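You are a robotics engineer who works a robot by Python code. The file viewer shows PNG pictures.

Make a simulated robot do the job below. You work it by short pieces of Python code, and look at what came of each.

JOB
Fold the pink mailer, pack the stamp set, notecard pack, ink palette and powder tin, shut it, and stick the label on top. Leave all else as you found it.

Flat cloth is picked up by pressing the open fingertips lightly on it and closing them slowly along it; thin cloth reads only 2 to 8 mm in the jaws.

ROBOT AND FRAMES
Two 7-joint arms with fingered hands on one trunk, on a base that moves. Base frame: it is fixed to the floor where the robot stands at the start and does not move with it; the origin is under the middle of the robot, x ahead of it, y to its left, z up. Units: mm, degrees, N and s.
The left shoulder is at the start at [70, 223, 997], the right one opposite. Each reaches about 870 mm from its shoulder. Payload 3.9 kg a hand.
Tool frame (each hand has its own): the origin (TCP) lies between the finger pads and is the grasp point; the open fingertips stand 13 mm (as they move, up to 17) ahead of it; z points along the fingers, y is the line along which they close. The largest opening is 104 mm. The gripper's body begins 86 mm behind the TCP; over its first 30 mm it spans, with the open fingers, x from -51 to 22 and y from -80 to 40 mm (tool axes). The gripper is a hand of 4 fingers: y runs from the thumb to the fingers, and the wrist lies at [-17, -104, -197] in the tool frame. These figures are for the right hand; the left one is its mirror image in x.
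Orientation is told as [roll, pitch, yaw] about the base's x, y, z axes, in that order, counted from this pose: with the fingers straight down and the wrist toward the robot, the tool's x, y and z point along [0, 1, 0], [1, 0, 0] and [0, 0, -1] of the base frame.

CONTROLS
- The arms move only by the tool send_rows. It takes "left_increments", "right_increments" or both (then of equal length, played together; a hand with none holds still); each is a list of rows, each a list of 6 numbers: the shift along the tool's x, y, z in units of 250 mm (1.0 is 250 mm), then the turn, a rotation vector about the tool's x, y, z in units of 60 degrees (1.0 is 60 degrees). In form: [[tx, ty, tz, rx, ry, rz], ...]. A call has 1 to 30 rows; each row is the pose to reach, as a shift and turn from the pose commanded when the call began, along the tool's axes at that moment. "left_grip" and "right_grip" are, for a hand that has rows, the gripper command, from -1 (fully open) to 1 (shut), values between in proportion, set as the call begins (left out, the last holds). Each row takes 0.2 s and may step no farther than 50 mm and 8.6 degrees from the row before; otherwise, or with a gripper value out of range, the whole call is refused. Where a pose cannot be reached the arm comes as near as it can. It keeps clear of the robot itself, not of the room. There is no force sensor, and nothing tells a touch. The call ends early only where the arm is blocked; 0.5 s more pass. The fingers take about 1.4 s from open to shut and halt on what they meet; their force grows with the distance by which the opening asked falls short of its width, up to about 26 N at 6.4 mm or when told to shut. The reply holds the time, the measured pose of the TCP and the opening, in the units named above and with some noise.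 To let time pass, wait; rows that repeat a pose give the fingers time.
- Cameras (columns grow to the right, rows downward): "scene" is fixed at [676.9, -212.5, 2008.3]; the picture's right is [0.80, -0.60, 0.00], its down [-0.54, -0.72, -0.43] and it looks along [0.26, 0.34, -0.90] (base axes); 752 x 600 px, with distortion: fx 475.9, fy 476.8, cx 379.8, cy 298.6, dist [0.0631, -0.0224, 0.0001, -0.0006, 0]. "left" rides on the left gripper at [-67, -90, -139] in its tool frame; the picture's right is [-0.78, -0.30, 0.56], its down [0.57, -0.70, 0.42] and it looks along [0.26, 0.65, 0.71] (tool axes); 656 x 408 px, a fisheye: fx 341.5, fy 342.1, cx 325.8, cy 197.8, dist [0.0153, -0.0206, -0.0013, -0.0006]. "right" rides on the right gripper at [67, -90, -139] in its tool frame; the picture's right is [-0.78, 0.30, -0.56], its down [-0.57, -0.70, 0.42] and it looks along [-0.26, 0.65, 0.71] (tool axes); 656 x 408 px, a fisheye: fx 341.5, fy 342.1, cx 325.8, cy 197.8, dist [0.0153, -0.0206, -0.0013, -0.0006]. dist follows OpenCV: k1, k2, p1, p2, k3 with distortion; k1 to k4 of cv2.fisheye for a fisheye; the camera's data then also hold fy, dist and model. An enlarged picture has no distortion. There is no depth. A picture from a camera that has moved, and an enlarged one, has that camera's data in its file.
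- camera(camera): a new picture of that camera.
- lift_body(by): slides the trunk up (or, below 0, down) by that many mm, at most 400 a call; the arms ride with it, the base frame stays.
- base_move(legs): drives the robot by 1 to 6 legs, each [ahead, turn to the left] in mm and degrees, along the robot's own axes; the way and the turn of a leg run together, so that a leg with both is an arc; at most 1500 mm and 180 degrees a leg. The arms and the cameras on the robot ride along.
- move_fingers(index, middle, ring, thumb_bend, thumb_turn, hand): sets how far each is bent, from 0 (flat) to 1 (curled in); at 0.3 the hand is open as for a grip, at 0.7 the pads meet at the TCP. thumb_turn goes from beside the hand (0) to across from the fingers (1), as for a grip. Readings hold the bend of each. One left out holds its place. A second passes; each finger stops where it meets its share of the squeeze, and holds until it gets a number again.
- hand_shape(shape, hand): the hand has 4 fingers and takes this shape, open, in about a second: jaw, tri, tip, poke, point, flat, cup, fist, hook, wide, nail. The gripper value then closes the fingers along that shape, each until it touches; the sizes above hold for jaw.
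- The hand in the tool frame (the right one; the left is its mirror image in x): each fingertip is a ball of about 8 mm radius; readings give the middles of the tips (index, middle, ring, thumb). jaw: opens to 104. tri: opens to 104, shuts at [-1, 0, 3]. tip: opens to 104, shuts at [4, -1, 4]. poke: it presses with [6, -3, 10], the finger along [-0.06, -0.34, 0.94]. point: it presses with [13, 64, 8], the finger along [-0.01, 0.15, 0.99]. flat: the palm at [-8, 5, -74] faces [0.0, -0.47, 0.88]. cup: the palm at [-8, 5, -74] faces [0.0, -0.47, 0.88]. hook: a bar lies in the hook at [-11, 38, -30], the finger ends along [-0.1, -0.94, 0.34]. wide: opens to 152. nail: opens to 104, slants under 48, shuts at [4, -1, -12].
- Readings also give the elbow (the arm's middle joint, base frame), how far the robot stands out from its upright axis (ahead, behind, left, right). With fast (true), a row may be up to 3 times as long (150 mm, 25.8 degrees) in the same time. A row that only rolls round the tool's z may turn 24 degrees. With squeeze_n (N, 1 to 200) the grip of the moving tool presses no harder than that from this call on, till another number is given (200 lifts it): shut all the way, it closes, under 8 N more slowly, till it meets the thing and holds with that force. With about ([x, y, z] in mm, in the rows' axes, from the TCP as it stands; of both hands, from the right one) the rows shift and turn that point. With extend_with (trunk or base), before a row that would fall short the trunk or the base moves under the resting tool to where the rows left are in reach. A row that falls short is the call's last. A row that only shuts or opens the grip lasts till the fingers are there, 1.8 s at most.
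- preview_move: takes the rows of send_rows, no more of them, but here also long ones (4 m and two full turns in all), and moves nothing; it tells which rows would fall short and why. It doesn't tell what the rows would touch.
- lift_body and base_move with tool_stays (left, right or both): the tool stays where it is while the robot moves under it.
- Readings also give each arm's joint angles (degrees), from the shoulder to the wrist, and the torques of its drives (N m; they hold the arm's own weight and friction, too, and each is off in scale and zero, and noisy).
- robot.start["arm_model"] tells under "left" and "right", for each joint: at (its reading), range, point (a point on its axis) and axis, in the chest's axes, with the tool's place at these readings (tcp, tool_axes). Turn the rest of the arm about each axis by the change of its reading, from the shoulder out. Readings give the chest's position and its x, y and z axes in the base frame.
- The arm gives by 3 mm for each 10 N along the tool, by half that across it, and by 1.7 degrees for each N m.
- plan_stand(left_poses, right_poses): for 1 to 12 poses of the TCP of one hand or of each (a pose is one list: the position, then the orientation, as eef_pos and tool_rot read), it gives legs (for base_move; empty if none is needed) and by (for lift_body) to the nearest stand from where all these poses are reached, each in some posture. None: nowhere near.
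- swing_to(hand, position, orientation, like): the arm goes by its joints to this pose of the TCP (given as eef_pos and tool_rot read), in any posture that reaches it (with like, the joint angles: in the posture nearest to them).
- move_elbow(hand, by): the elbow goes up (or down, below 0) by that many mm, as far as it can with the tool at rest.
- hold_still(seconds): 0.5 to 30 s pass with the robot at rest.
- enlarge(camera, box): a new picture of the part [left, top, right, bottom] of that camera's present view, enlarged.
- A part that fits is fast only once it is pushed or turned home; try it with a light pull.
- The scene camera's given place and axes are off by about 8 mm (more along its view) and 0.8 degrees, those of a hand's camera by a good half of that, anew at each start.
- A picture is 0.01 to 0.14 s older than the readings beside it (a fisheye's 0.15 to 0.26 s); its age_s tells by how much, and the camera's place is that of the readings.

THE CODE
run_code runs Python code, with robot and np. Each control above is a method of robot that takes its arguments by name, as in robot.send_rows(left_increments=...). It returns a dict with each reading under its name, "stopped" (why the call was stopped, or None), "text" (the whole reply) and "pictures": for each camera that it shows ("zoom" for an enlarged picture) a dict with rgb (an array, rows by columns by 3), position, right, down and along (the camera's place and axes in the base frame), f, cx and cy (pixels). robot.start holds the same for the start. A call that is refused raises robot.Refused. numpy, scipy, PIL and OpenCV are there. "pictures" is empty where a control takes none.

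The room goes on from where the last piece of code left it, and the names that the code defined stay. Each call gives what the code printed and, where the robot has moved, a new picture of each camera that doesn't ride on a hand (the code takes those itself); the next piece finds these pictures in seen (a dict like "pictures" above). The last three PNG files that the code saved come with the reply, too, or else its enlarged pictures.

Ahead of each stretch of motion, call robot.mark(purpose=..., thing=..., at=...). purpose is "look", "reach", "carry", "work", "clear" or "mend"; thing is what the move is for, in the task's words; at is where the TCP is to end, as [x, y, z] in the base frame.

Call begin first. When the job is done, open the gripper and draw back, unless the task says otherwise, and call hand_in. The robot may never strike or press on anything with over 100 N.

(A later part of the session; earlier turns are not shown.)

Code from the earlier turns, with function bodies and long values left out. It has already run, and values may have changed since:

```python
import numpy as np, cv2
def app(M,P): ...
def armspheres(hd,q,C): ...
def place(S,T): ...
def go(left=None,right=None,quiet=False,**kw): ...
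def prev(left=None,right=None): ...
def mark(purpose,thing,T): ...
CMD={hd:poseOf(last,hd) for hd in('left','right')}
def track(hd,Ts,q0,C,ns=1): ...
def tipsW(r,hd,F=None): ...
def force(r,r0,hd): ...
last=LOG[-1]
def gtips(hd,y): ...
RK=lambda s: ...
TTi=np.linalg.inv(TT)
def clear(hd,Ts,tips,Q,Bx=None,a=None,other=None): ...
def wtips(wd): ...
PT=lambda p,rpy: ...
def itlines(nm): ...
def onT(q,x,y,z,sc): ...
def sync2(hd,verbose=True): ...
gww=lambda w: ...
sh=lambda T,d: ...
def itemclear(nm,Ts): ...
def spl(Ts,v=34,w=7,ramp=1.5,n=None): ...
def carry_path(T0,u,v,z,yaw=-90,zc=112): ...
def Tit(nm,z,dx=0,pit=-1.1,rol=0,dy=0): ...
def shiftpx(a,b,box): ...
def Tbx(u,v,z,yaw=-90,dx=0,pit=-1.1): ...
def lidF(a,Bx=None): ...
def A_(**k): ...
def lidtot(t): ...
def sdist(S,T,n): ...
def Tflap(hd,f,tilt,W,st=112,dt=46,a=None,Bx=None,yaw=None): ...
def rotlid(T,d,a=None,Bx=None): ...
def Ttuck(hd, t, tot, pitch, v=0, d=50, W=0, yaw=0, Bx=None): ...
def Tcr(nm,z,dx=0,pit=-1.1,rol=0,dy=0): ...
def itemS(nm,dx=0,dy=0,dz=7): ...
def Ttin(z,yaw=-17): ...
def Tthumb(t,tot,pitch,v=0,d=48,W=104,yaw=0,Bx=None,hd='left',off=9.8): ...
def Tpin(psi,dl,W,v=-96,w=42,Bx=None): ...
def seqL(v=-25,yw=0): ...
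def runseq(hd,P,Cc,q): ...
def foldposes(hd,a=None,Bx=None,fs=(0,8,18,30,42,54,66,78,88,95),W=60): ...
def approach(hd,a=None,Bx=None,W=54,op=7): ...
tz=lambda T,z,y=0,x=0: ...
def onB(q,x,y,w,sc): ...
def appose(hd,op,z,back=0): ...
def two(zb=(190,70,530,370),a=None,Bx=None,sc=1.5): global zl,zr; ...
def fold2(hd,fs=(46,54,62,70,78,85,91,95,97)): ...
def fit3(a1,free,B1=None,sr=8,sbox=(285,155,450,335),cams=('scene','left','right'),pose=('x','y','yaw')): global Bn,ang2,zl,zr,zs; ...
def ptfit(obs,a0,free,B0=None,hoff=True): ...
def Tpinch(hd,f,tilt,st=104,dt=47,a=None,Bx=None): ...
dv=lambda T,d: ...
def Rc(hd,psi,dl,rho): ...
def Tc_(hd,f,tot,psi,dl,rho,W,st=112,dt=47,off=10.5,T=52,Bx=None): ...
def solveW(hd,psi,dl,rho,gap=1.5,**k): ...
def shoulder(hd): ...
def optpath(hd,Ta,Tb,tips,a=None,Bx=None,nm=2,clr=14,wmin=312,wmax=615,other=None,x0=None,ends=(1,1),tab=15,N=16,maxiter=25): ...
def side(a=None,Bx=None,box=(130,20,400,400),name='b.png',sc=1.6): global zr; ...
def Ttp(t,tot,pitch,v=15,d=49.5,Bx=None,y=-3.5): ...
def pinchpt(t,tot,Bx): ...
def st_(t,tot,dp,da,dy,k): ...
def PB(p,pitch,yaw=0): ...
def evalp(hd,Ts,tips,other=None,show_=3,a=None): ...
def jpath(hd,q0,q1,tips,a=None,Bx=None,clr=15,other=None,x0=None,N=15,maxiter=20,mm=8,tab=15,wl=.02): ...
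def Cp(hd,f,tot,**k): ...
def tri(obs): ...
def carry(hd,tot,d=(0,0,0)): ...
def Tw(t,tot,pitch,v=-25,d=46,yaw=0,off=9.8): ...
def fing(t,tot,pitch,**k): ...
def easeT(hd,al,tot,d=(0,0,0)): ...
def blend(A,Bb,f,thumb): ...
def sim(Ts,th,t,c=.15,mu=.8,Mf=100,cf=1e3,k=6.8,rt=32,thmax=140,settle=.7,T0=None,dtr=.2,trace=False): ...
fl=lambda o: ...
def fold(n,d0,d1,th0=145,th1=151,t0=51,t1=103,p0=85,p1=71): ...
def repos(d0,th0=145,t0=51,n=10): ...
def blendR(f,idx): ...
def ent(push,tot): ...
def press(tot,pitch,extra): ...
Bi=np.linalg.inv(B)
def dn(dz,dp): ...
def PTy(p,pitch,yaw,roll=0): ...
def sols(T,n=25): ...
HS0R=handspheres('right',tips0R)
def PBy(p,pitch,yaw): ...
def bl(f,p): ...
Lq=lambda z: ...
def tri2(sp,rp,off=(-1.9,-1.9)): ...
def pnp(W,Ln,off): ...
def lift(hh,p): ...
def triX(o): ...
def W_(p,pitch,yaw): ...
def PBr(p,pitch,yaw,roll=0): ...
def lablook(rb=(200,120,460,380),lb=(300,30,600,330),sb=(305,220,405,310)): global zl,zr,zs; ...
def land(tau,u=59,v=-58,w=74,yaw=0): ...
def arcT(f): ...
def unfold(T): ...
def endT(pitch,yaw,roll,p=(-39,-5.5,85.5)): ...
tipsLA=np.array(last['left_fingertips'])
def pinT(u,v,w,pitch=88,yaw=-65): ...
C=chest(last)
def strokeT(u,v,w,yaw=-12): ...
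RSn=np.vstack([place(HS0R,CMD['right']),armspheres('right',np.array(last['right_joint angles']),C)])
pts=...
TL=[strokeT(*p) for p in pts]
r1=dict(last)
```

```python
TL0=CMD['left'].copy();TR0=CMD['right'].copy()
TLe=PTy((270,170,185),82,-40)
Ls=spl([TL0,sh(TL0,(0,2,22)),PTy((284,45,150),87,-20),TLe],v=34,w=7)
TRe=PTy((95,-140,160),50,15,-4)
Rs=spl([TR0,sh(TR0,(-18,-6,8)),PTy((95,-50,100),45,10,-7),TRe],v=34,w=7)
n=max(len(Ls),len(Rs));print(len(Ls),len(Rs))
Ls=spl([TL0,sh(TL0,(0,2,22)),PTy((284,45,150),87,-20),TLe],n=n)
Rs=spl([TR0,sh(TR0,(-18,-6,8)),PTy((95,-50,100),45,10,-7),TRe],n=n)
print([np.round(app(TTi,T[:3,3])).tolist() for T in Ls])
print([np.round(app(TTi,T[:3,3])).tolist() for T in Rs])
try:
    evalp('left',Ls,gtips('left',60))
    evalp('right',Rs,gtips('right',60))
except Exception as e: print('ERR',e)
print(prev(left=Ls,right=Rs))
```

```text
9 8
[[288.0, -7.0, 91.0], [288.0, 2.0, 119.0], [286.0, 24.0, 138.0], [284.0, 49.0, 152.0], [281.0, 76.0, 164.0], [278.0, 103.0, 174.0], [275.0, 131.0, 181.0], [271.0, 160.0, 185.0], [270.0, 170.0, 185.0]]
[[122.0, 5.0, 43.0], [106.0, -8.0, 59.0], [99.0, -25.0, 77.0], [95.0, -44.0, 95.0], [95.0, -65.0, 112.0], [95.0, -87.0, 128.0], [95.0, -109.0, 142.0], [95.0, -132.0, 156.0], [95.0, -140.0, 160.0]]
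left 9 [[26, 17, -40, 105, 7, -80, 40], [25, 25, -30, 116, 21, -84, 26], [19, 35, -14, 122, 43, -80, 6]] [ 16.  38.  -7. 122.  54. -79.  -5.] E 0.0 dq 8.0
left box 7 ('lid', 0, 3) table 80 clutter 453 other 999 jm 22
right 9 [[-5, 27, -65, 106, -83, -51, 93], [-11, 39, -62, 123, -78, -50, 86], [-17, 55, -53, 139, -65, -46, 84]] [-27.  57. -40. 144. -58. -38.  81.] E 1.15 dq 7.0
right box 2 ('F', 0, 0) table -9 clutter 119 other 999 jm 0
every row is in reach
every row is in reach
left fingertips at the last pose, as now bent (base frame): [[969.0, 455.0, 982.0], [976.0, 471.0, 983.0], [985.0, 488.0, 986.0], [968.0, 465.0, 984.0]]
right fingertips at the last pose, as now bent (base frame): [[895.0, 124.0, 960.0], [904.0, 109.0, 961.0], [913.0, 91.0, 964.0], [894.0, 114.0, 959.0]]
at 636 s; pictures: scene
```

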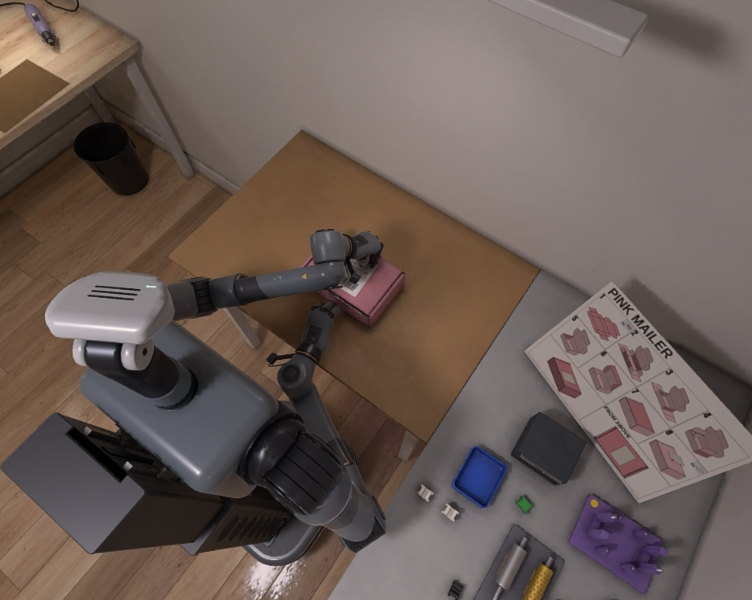

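```python
L1=[sh(TL0,(0,0,9)),sh(TL0,(0,2,26)),sh(TL0,(0,6,36))]
R1=[sh(TR0,(-9,-1,3)),sh(TR0,(-24,-6,16)),sh(TR0,(-31,-12,27))]
TLe=PTy((275,190,185),80,-42)
for TRe in [PTy((135,-190,150),50,12,-4),PTy((150,-200,150),55,10,-4),PTy((150,-200,150),45,5,-4)]:
    Lk=[L1[-1],PTy((284,55,155),86,-21),TLe];Rk=[R1[-1],PTy((100,-70,115),46,9,-7),TRe]
    n=max(len(spl(Lk)),len(spl(Rk)))
    L2=spl(Lk,n=n);R2=spl(Rk,n=n)
    evalp('right',R1+R2,gtips('right',10))
    print('open:',end=' ');Q,E=track('right',R1+R2,last['right_joint angles'],C);clear('right',R2[2:],gtips('right',60),Q[5:])
evalp('left',L1+L2,gtips('left',60))
```

```text
right 11 [[-5, 27, -65, 106, -84, -51, 93], [-9, 32, -65, 115, -82, -52, 88], [-15, 47, -56, 133, -69, -49, 84], [-21, 66, -36, 139, -57, -39, 94]] [-23.  68. -33. 139. -56. -38.  96.] E 0.0 dq 8.0
right box 10 ('F', 0, 16) table 26 clutter 120 other 999 jm 5
open: right box 70 ('F', 0, 0) table 62 clutter 144 other 999 jm 5
right 12 [[-5, 27, -65, 106, -84, -51, 93], [-9, 32, -65, 115, -82, -52, 89], [-14, 46, -57, 132, -70, -49, 83], [-18, 61, -41, 141, -50, -44, 83]] [-19.  68. -33. 141. -40. -41.  85.] E 0.0 dq 7.0
right box 10 ('F', 0, 16) table 26 clutter 120 other 999 jm 3
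open: right box 68 ('F', 0, 0) table 59 clutter 143 other 999 jm 3
right 12 [[-5, 27, -65, 106, -84, -51, 93], [-9, 31, -65, 115, -82, -52, 88], [-14, 46, -57, 132, -72, -49, 84], [-19, 59, -43, 137, -65, -46, 93]] [-21.  62. -36. 135. -63. -44.  99.] E 0.0 dq 7.0
right box 10 ('F', 0, 16) table 26 clutter 120 other 999 jm 7
open: right box 67 ('F', 0, 0) table 60 clutter 141 other 999 jm 7
left 12 [[26, 17, -40, 105, 7, -80, 40], [27, 19, -37, 109, 10, -84, 37], [23, 29, -25, 119, 27, -82, 21], [17, 37, -10, 122, 49, -77, 0]] [ 15.  40.  -3. 120.  59. -77. -11.] E 0.0 dq 8.0
left box 6 ('lid', 0, 3) table 79 clutter 452 other 999 jm 22
at 636 s; pictures: none, as the robot has not moved
```

```python
mark('clear','pink mailer',TLe)
r=go(left=L1,right=R1)
r=go(left=L2,right=R2,left_grip=-1,right_grip=-1)
print(last['left_gripper_width'],last['right_gripper_width'],last['stopped'])
import PIL.Image as I
z=robot.enlarge(camera='scene',box=[290,220,430,340])
I.fromarray(z['pictures']['zoom']['rgb']).save('/tmp/final_zoom.png')
```

```text
t 637.5 stopped None chest [495.6, 104.4, 1206.9]
left table [288.1  -1.3 117.9] [  0.   -2.  -11.5] err(table) [0.1 0.  0.4] rot [-0.  0. -0.] w 0.1
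   q [27.6, 18.3, -38.5, 108.1, 8.9, -84.2, 39.2] tau [13.35, -0.77, 4.81, 7.31, -1.07, 0.62, 0.05] 
   tips [[-6.3, 3.0, 3.9], [10.8, 3.4, 2.9], [29.9, 4.3, -0.4], [2.0, -2.1, 0.9]] [0.71, 0.71, 0.71, 0.73, 1.0]
right table [102.2  -5.4  67.8] [ -8.3 -46.6  20. ] err(table) [ 2.6 -0.4  0.1] rot [-0.2  0.1  0.1] w 0.0
   q [-8.1, 30.3, -65.4, 112.6, -83.6, -52.2, 90.1] tau [4.15, -1.81, 2.28, 6.26, -0.86, -0.17, 0.06] 
   tips [[7.3, 6.0, 4.4], [-11.8, 5.0, 3.6], [-30.0, 4.1, 0.0], [-1.0, -0.3, 1.1]] [0.7, 0.71, 0.71, 0.7, 1.0]
t 639.9 stopped None chest [495.6, 104.4, 1207.2]
left table [277.5 190.5 186.8] [ -0.2 -10.  -42. ] err(table) [2.5 0.5 1.8] rot [ 0.  -0.2  0. ] w 94.2
   q [14.9, 40.4, -3.4, 119.5, 59.8, -76.6, -10.5] tau [12.18, 7.18, 5.83, 6.29, -0.57, 0.74, 0.11] 
   tips [[-11.9, 59.2, 3.0], [10.8, 60.2, 4.0], [34.4, 60.3, 1.3], [0.2, -59.9, 1.5]] [0.31, 0.3, 0.3, 0.36, 0.98]
right table [ 148.6 -198.6  149.6] [ -4.4 -44.8  11.1] err(table) [-1.4  1.4 -0.4] rot [ 0.  -0.1 -0.4] w 101.0
   q [-20.2, 63.2, -37.1, 135.6, -63.5, -44.6, 99.4] tau [4.67, 6.41, 5.95, 5.29, -0.66, -0.29, 0.03] 
   tips [[12.2, 58.8, 2.2], [-11.1, 60.5, 4.3], [-35.2, 59.0, 0.6], [-0.4, -58.7, 1.0]] [0.31, 0.3, 0.3, 0.3, 0.98]
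94.2 101.0 None
at 641 s; pictures: scene, final_zoom.png
```

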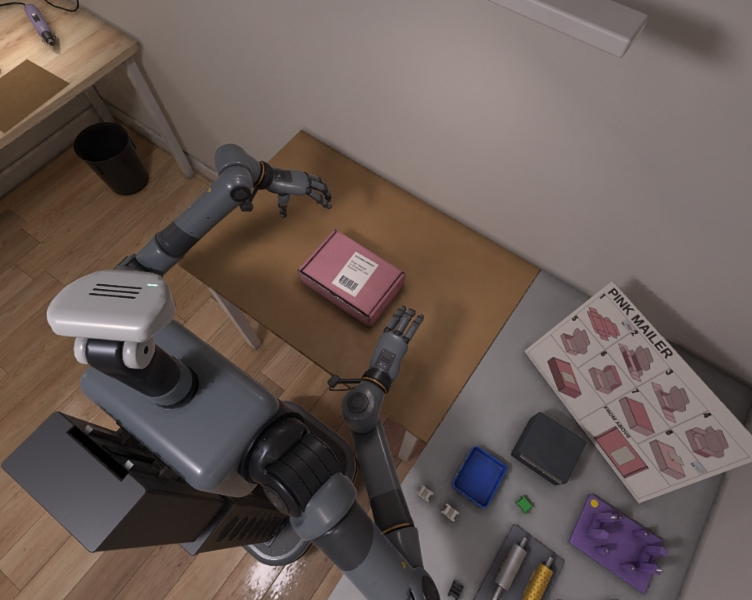

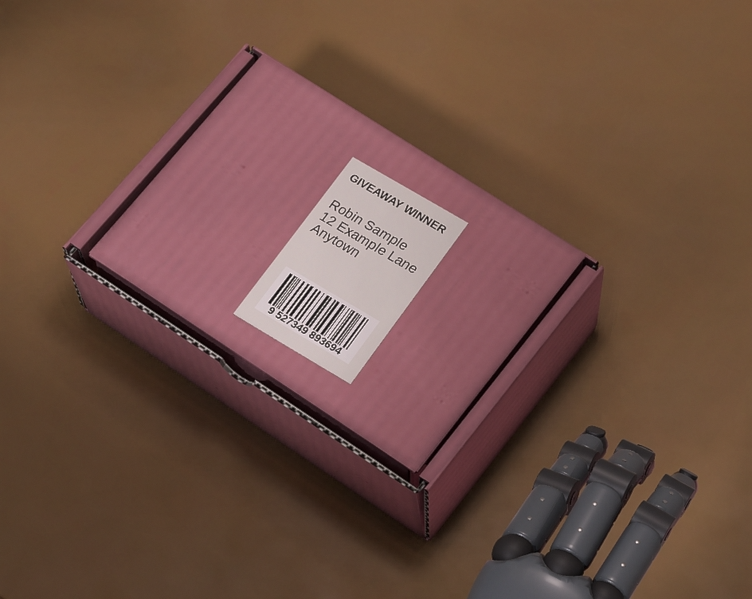

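```python
import PIL.Image as I, cv2
pl=robot.camera(camera='left')['pictures']['left']['rgb'];pr=robot.camera(camera='right')['pictures']['right']['rgb']
I.fromarray(np.hstack([pl,pr])).save('/tmp/final_hands.png')
s0=robot.start['pictures']['scene']['rgb'];s1=robot.camera(camera='scene')['pictures']['scene']['rgb']
I.fromarray(np.hstack([s0,s1])).save('/tmp/final_cmp.png')
d=np.abs(cv2.GaussianBlur(s0,(3,3),0).astype(int)-cv2.GaussianBlur(s1,(3,3),0).astype(int)).max(2)
I.fromarray(np.clip(d*4,0,255).astype(np.uint8)).save('/tmp/final_diff.png')
```

```text
at 645 s; pictures: final_hands.png, final_cmp.png, final_diff.png
```

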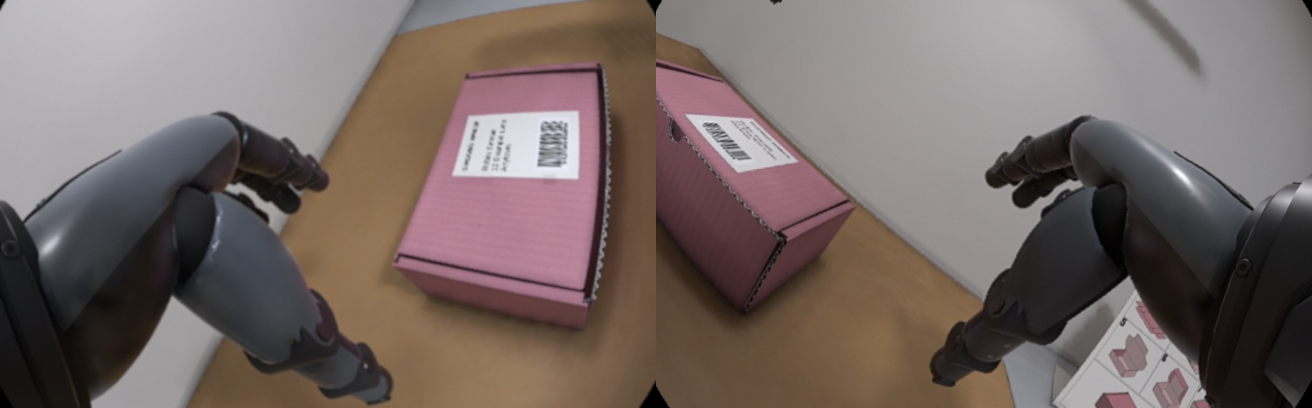

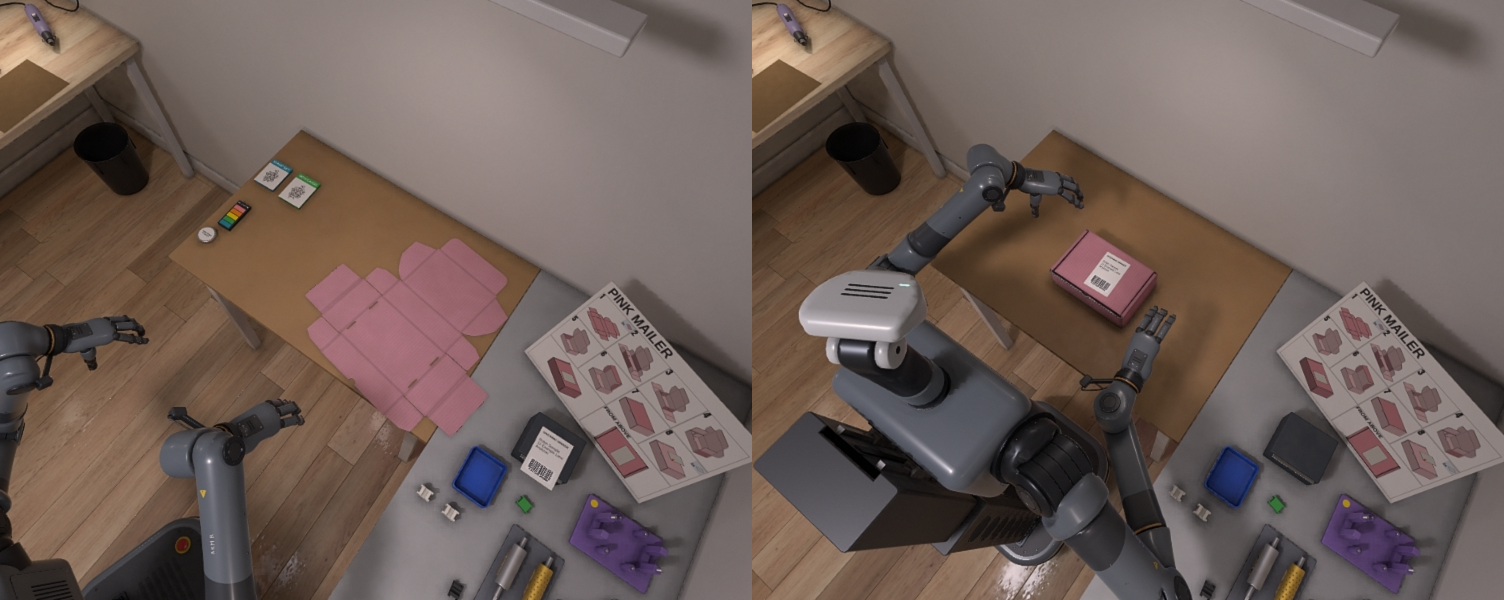

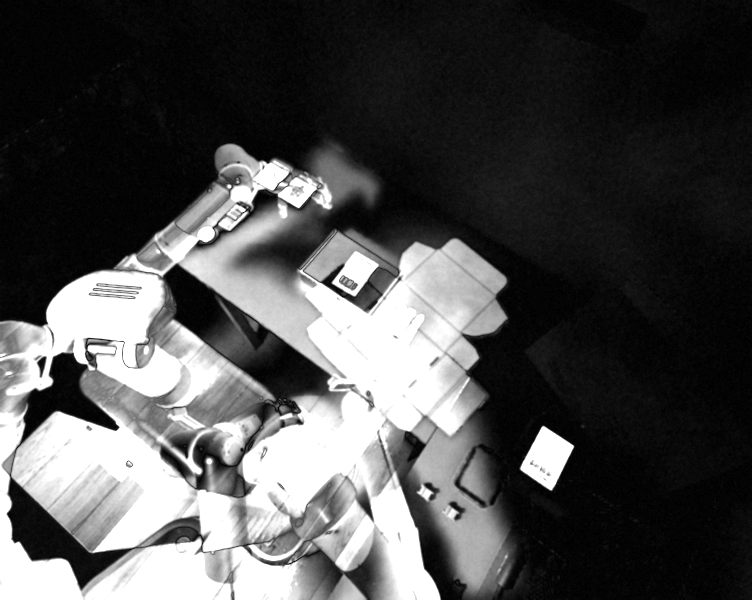

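```python
z=robot.enlarge(camera='right',box=[0,40,230,320])['pictures']['zoom'];I.fromarray(z['rgb']).save('/tmp/fr.png')
z=robot.enlarge(camera='left',box=[380,40,640,340])['pictures']['zoom'];I.fromarray(z['rgb']).save('/tmp/fl.png')
```

```text
at 648 s; pictures: fr.png, fl.png
```

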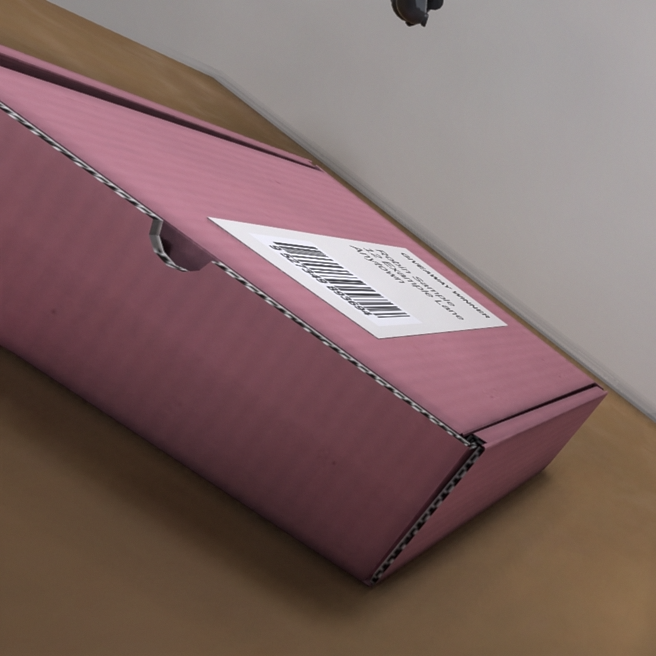

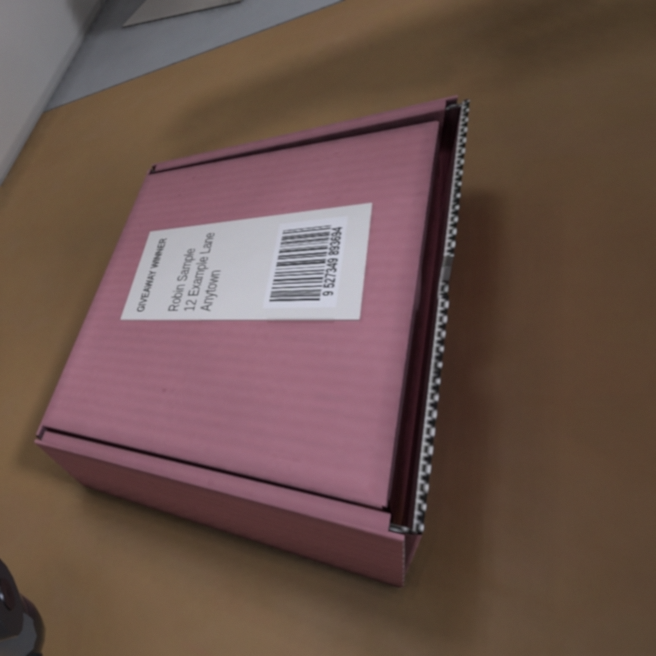

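```python
zl=z
zs=robot.enlarge(camera='scene',box=[290,220,430,340])['pictures']['zoom']
def ray_(p,u,v):
    d=np.array(p['along'])+np.array(p['right'])*(u-p['cx'])/p['f']+np.array(p['down'])*(v-p['cy'])/p['f']
    return np.array(p['position'],float),d/np.linalg.norm(d)
def tri_(rs):
    A=sum(np.eye(3)-np.outer(d,d) for o,d in rs);b=sum((np.eye(3)-np.outer(d,d))@o for o,d in rs)
    return np.linalg.solve(A,b)
for nm,a,b in [('lid front R',(437,121),(410,470)),('lid front L',(388,509),(90,258)),('label front R',(372,204),(350,382)),('label front L',(360,320),(234,314)),('label back L',(121,320),(352,157)),('label back R',(149,231),(467,222)),('rim front R',(468,101),(424,490)),('rim front L',(421,530),(66,250)),('rim back R',(151,167),(598,266)),('rim back L',(37,438),(248,45))]:
    print(nm,np.round(app(Bi,tri_([ray_(zl,*a),ray_(zs,*b)])),1))
```

```text
lid front R [-74.1 -96.5  78.4]
lid front L [-75.6 116.1  81.9]
label front R [-53.7 -41.5  79.6]
label front L [-57.8  32.2  81.3]
label back L [54.3 36.8 82.5]
label back R [ 58.4 -37.9  82.7]
rim front R [ -81.6 -108.6   78.4]
rim front L [-83.9 124.3  94.1]
rim back R [  79.  -109.7   79.6]
rim back L [ 77.7 126.   83.9]
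at 650 s; pictures: 1560_zoom.png
```

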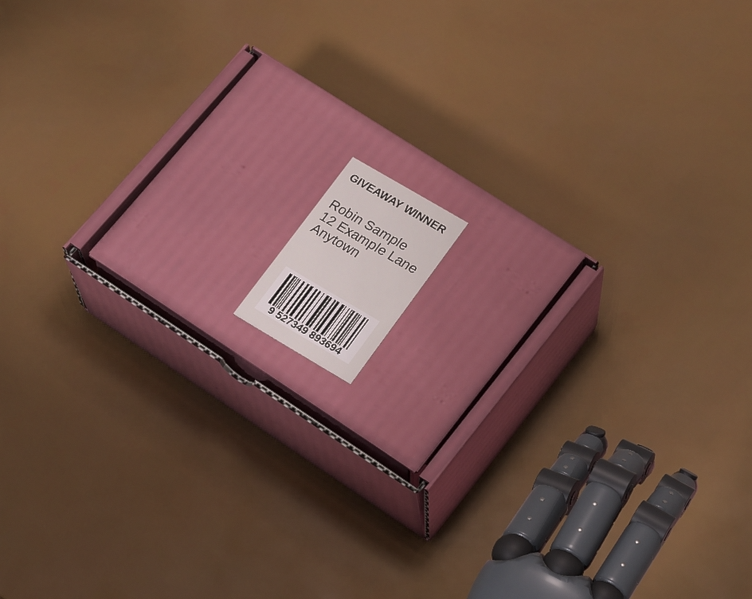

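Request:
hand_in()

```text
Handed in.
```

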